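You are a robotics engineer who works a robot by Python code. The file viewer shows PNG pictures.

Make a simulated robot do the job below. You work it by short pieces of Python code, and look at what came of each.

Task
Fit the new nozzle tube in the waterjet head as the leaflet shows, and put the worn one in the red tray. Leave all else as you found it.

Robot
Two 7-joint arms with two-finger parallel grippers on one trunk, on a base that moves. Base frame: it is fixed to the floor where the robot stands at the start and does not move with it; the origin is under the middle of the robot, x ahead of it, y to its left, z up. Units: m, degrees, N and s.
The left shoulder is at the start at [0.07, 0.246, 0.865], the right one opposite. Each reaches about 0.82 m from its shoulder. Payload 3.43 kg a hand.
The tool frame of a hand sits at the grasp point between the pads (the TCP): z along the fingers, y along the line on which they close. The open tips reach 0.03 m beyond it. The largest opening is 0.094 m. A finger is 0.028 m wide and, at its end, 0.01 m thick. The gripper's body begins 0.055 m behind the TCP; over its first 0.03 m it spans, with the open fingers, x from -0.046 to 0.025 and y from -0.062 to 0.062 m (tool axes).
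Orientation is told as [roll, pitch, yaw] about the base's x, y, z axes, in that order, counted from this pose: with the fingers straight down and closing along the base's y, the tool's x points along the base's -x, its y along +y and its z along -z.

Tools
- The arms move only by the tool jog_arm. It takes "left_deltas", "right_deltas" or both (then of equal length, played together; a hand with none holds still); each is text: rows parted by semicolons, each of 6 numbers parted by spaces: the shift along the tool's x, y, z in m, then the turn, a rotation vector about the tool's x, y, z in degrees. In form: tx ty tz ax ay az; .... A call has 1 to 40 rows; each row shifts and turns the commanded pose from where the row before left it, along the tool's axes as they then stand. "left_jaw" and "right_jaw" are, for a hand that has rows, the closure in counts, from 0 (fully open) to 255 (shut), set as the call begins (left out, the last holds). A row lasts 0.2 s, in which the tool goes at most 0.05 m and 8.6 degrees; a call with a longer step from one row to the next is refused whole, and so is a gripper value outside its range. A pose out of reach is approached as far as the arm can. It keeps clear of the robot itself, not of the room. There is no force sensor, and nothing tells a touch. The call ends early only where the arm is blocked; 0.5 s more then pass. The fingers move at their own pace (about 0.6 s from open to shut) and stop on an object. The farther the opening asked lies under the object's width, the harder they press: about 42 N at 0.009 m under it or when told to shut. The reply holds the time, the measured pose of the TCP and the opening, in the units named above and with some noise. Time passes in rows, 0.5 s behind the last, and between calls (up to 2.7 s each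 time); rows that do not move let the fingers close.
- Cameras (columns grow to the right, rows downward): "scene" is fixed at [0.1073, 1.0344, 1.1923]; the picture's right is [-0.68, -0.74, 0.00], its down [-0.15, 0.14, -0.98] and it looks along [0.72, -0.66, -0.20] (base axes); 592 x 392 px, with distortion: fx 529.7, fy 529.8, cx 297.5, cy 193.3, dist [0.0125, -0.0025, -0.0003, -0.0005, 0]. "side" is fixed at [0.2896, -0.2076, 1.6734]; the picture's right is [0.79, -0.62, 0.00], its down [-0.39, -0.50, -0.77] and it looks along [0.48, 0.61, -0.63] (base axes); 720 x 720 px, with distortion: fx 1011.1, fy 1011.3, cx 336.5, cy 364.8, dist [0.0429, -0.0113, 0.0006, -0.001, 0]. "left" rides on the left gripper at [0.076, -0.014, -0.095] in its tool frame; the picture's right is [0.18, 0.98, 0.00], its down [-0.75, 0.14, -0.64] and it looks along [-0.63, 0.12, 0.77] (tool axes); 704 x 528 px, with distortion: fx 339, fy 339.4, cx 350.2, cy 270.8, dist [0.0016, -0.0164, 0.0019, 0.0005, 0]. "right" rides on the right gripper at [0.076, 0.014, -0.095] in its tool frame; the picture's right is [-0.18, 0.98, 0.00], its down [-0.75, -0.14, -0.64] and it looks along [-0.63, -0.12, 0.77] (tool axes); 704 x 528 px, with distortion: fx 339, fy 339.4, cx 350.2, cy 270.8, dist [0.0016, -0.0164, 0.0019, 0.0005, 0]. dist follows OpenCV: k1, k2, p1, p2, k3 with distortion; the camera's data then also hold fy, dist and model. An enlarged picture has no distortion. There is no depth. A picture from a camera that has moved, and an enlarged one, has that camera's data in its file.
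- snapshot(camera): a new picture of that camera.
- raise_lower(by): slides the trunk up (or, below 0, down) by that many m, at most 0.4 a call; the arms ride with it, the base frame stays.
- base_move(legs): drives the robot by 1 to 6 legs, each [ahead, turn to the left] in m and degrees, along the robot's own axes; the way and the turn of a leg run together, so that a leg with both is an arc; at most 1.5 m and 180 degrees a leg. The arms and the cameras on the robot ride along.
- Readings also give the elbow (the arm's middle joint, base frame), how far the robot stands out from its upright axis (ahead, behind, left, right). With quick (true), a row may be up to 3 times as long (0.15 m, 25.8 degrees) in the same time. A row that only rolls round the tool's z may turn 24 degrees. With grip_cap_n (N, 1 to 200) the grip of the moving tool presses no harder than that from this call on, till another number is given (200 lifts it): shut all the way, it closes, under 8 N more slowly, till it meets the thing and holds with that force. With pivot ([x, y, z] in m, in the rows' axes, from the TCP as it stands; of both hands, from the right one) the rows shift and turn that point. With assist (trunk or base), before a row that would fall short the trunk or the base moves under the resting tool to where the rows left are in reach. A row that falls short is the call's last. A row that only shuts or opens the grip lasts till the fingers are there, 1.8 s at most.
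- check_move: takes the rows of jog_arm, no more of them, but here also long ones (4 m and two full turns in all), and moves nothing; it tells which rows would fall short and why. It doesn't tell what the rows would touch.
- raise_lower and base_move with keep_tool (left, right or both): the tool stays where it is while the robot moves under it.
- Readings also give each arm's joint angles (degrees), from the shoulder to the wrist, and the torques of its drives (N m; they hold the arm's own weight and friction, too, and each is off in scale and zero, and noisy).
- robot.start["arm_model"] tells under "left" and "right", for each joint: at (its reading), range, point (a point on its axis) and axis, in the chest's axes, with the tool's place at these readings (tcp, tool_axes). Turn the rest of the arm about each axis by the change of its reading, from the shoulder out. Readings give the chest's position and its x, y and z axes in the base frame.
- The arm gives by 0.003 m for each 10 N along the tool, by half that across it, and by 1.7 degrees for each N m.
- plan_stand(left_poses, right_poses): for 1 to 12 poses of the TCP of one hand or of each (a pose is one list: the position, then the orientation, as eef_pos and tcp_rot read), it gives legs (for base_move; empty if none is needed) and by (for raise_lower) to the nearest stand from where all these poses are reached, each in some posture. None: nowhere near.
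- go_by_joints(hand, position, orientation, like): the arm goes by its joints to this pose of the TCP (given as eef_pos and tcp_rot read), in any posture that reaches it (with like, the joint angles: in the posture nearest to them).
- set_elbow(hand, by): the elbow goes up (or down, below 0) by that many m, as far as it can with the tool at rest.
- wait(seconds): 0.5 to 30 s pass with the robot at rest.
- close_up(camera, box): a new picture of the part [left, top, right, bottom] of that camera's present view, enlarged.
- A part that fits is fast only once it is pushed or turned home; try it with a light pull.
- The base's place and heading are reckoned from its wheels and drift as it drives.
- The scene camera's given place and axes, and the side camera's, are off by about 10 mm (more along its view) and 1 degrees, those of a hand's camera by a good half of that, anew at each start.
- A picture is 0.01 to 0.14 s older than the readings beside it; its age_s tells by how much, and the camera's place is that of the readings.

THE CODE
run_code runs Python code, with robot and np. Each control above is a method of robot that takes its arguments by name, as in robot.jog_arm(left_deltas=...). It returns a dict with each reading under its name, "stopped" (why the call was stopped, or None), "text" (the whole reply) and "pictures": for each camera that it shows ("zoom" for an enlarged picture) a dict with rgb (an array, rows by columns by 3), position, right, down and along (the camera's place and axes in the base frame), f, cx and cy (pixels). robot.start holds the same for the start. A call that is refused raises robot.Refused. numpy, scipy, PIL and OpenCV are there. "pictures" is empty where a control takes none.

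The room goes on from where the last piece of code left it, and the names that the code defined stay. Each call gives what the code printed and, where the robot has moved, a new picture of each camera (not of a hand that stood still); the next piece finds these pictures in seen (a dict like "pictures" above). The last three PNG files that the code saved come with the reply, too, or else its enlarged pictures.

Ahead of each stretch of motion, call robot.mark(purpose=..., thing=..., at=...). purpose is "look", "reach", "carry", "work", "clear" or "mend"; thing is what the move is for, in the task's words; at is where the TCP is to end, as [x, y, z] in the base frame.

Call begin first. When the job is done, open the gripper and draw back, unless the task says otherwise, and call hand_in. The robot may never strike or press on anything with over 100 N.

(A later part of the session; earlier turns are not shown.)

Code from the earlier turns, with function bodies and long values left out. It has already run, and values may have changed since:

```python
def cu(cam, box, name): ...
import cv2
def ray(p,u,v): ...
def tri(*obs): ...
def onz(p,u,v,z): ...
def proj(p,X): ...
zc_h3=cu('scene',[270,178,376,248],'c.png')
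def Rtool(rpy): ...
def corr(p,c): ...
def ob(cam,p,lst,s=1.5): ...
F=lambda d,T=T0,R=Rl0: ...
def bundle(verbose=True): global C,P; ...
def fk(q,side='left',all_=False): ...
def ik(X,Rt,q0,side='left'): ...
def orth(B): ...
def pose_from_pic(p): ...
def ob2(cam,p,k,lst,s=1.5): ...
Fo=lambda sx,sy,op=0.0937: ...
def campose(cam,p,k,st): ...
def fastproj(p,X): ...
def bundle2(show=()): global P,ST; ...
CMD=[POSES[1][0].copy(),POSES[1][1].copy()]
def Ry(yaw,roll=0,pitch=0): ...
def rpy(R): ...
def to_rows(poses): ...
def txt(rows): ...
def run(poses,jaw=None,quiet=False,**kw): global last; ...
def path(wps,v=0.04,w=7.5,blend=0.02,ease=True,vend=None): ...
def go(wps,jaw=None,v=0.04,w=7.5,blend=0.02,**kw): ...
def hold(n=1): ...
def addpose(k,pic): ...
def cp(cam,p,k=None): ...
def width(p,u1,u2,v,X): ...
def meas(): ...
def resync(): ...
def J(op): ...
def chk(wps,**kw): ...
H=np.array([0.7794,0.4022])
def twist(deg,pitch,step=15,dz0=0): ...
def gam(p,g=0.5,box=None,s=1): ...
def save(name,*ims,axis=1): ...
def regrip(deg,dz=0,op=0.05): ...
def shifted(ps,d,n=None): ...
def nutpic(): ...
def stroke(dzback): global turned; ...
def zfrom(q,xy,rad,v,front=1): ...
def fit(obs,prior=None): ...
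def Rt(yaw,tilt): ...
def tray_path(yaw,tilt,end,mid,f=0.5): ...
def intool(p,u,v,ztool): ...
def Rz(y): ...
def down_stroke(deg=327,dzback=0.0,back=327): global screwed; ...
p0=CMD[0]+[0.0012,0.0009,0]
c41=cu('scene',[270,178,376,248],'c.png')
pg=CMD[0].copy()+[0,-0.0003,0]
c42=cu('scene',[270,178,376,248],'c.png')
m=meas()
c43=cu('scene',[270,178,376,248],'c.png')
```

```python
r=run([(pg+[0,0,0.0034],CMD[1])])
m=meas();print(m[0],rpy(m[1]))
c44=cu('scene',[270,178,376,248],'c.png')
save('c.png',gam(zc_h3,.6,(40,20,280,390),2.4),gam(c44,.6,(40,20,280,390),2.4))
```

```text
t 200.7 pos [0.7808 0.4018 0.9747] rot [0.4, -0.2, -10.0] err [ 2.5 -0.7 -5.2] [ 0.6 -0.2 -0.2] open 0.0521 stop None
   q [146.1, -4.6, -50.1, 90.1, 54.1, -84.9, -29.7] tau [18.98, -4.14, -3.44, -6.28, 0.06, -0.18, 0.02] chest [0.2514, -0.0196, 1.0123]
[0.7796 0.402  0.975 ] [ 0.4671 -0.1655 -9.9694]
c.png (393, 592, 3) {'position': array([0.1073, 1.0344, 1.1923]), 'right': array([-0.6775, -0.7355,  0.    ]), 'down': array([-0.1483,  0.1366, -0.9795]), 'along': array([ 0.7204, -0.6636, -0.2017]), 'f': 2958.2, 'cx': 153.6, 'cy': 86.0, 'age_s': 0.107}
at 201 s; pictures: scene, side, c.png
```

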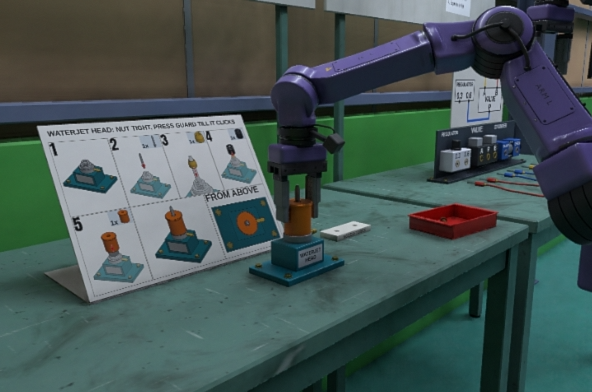

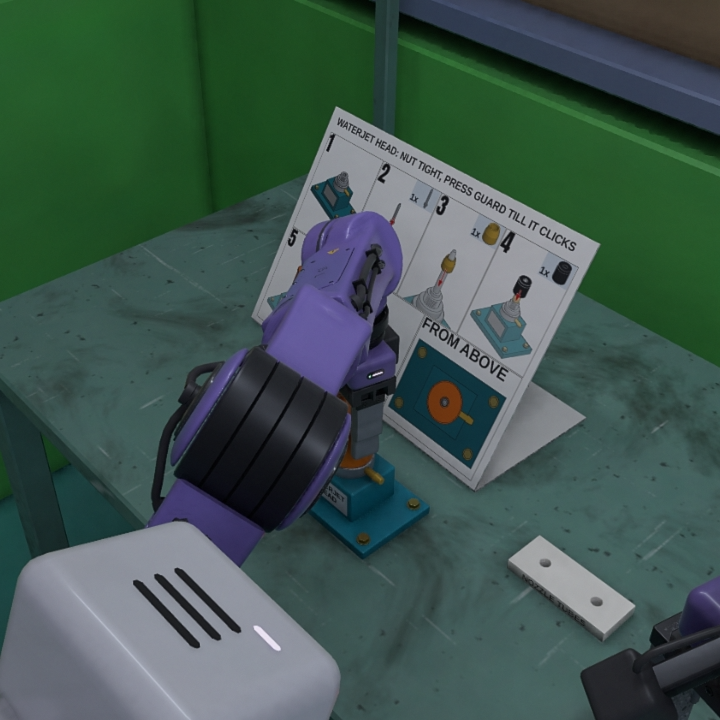

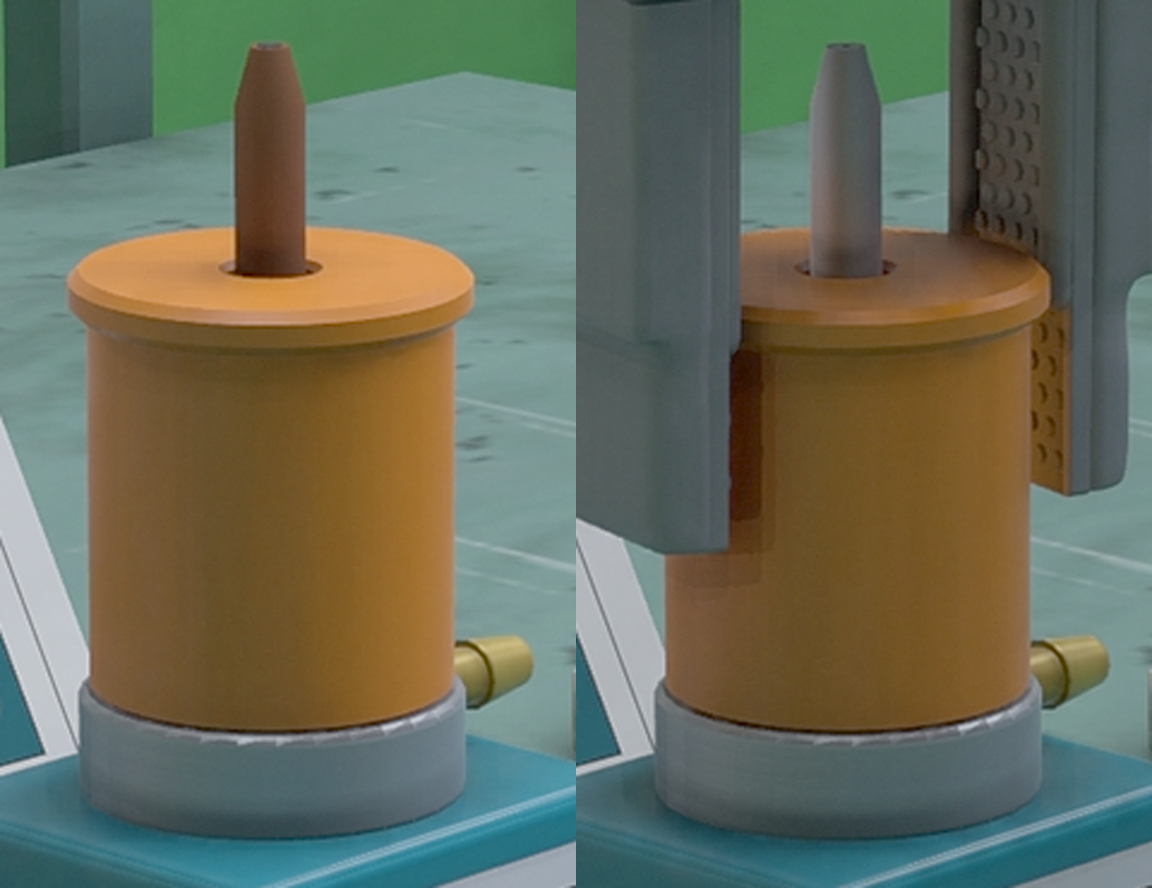

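```python
c45=cu('scene',[270,178,376,248],'c.png')
print(pose_from_pic(robot.snapshot(camera='left')['pictures']['left'])[0])
def shift_between(a,b,box):
    A=cv2.cvtColor(a['rgb'],cv2.COLOR_RGB2GRAY).astype(np.float32)[box[1]:box[3],box[0]:box[2]]
    B=cv2.cvtColor(b['rgb'],cv2.COLOR_RGB2GRAY).astype(np.float32)[box[1]:box[3],box[0]:box[2]]
    return cv2.phaseCorrelate(A,B,cv2.createHanningWindow(A.shape[::-1],cv2.CV_32F))
sh_=shift_between(c42,c45,(110,105,236,190));print(sh_)
if abs(sh_[0][1])<1:
    robot.mark(purpose='clear',thing='guard',at=[0.72,0.47,1.09])
    r=run([(pg+[0,0,-0.0005],CMD[1])]*2)
    r=run(hold(1),jaw=0)
    ps=path([([CMD[0][0],CMD[0][1],1.07],None),([0.73,0.47,1.09],None)],v=0.03,blend=0.015)
    c=robot.check_move(left_deltas=txt(to_rows(ps)))['text'];print(c)
    if 'every' in c: r=run(ps)
    c46=cu('scene',[270,178,376,248],'c.png')
    save('c.png',gam(zc_h3,.6,(40,20,280,390),2.4),gam(c46,.6,(40,20,280,390),2.4))
    s46=cu('side',[265,380,445,560],'b.png')
    r46=cu('right',[350,90,690,290],'a.png')
```

```text
c.png (393, 592, 3) {'position': array([0.1073, 1.0344, 1.1923]), 'right': array([-0.6775, -0.7355,  0.    ]), 'down': array([-0.1483,  0.1366, -0.9795]), 'along': array([ 0.7204, -0.6636, -0.2017]), 'f': 2958.2, 'cx': 153.6, 'cy': 86.0, 'age_s': 0.107}
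[0.7784 0.4021 0.9753]
((-0.1947832951129982, -0.10005158089754929), 0.8793901013003456)
t 201.2 pos [0.7808 0.4018 0.9747] rot [0.5, -0.2, -10.0] err [ 2.5 -0.7 -1.3] [ 0.7 -0.2 -0.2] open 0.0521 stop None
   q [146.1, -4.5, -50.0, 90.1, 54.1, -84.8, -29.7] tau [15.72, -3.21, -2.48, -5.64, 0.13, -0.27, 0.06] chest [0.251, -0.0198, 1.0125]
t 202.2 pos [0.7805 0.4014 0.9742] rot [0.0, 0.1, -10.0] err [ 2.2 -1.1 -1.8] [ 0.2  0.2 -0.2] open 0.0936 stop None
   q [146.0, -4.1, -49.9, 89.6, 54.1, -85.6, -29.3] tau [16.29, -3.5, -2.75, -5.35, 0.01, 0.17, -0.04] chest [0.2504, -0.0206, 1.0146]
every row is in reach
t 204.2 pos [0.7297 0.4681 1.0896] rot [-0.1, 0.1, -10.1] err [-0.3 -1.9 -0.4] [ 0.1  0.2 -0.3] open 0.0936 stop None
   q [155.8, 2.9, -57.3, 77.7, 51.7, -104.8, -24.3] tau [13.37, -4.83, -2.11, -5.97, -0.07, 0.05, -0.05] chest [0.2501, -0.0201, 1.0147]
c.png (393, 592, 3) {'position': array([0.1073, 1.0344, 1.1923]), 'right': array([-0.6775, -0.7355,  0.    ]), 'down': array([-0.1483,  0.1366, -0.9795]), 'along': array([ 0.7204, -0.6636, -0.2017]), 'f': 2958.2, 'cx': 153.6, 'cy': 86.0, 'age_s': 0.088}
b.png (720, 720, 3) {'position': array([ 0.2896, -0.2076,  1.6734]), 'right': array([ 0.7882, -0.6155,  0.    ]), 'down': array([-0.3906, -0.5001, -0.7729]), 'along': array([ 0.4757,  0.6091, -0.6346]), 'f': 4044.3, 'cx': 285.9, 'cy': -60.0, 'age_s': 0.06}
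a.png (525, 704, 3) {'position': array([ 0.5182, -0.1022,  1.3221]), 'right': array([0.3387, 0.9409, 0.0008]), 'down': array([ 0.7216, -0.2602,  0.6415]), 'along': array([ 0.6038, -0.2167, -0.7672]), 'f': 681.6, 'cx': 0.5, 'cy': 431.1, 'age_s': 0.015}
at 204 s; pictures: scene, left, side, c.png, b.png, a.png
```

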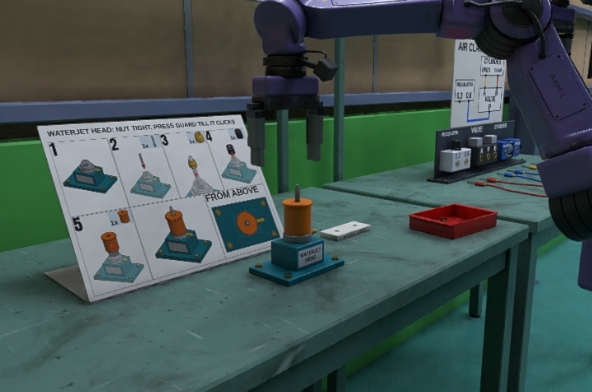

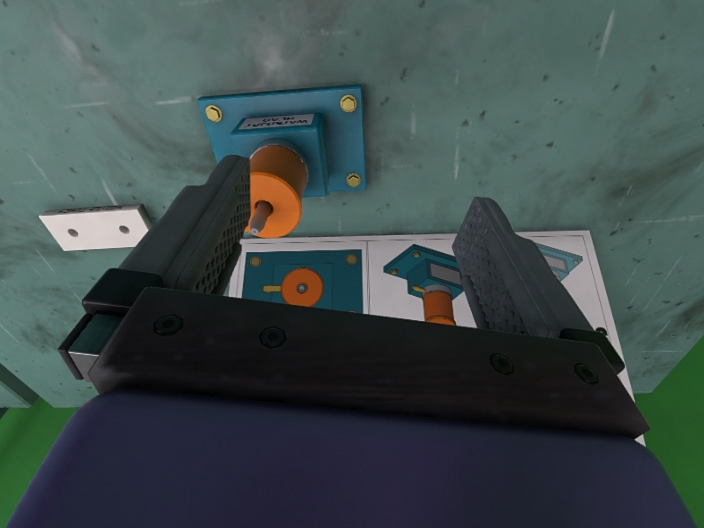

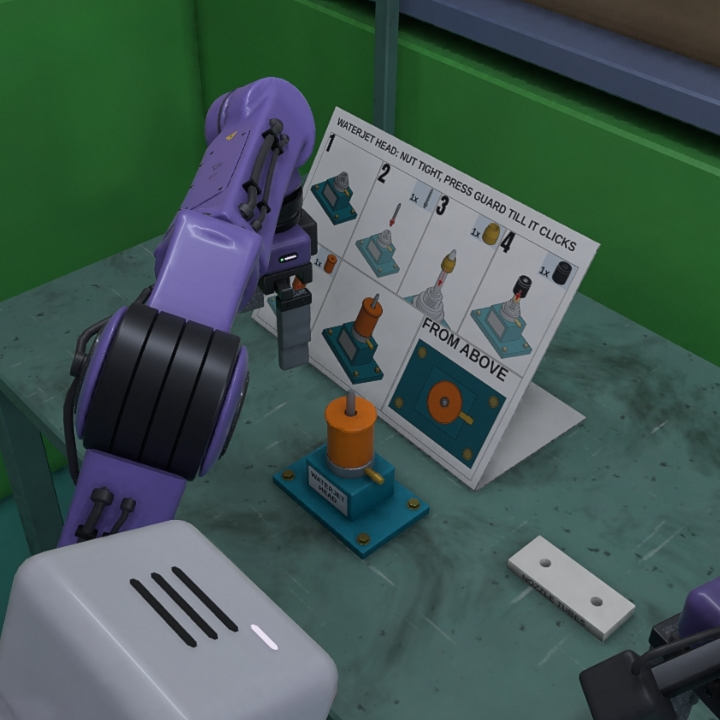

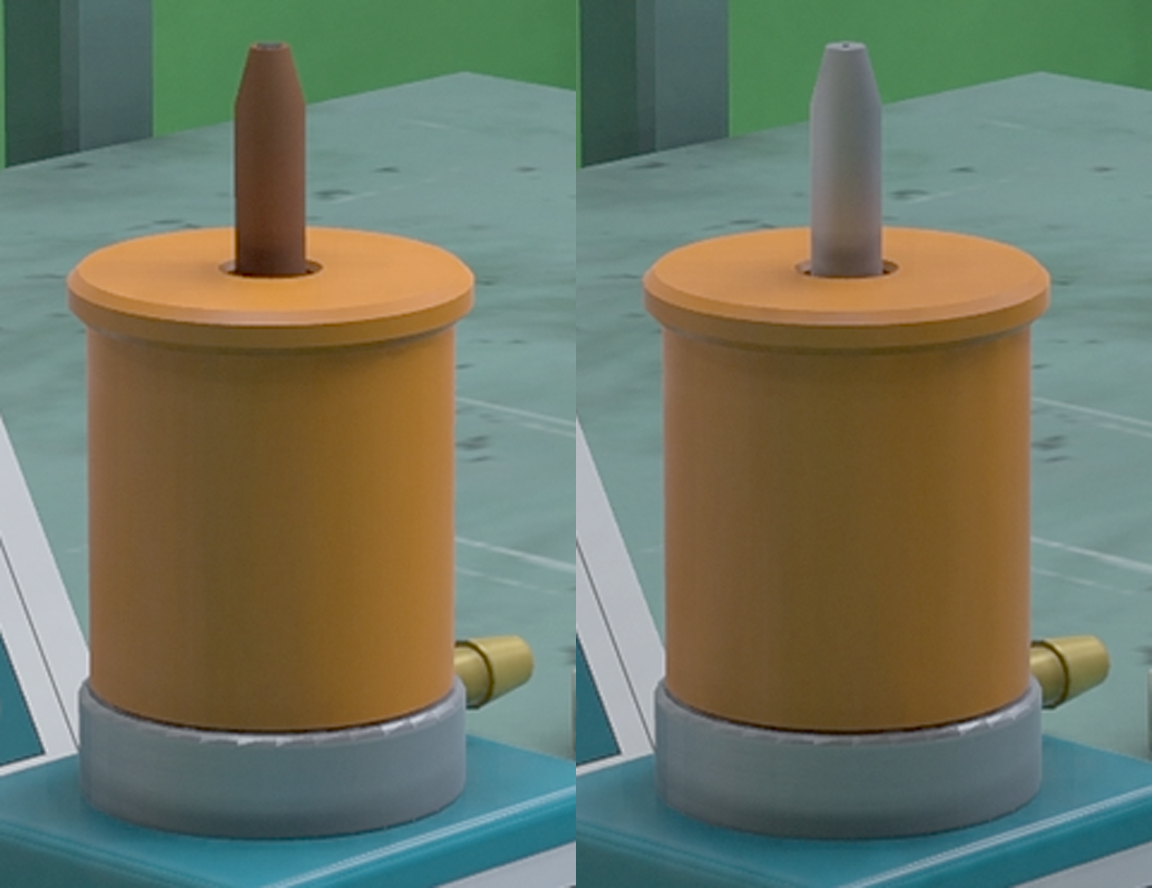

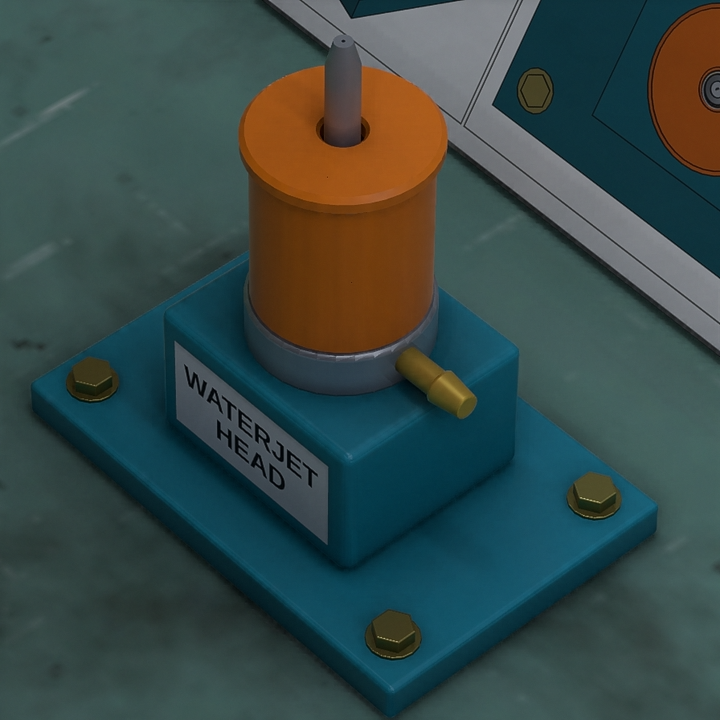

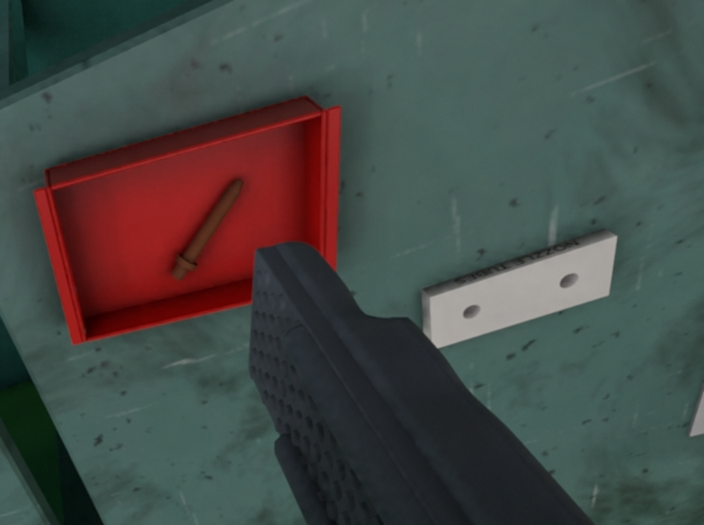

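Request:
hand_in()

```text
Handed in.
```

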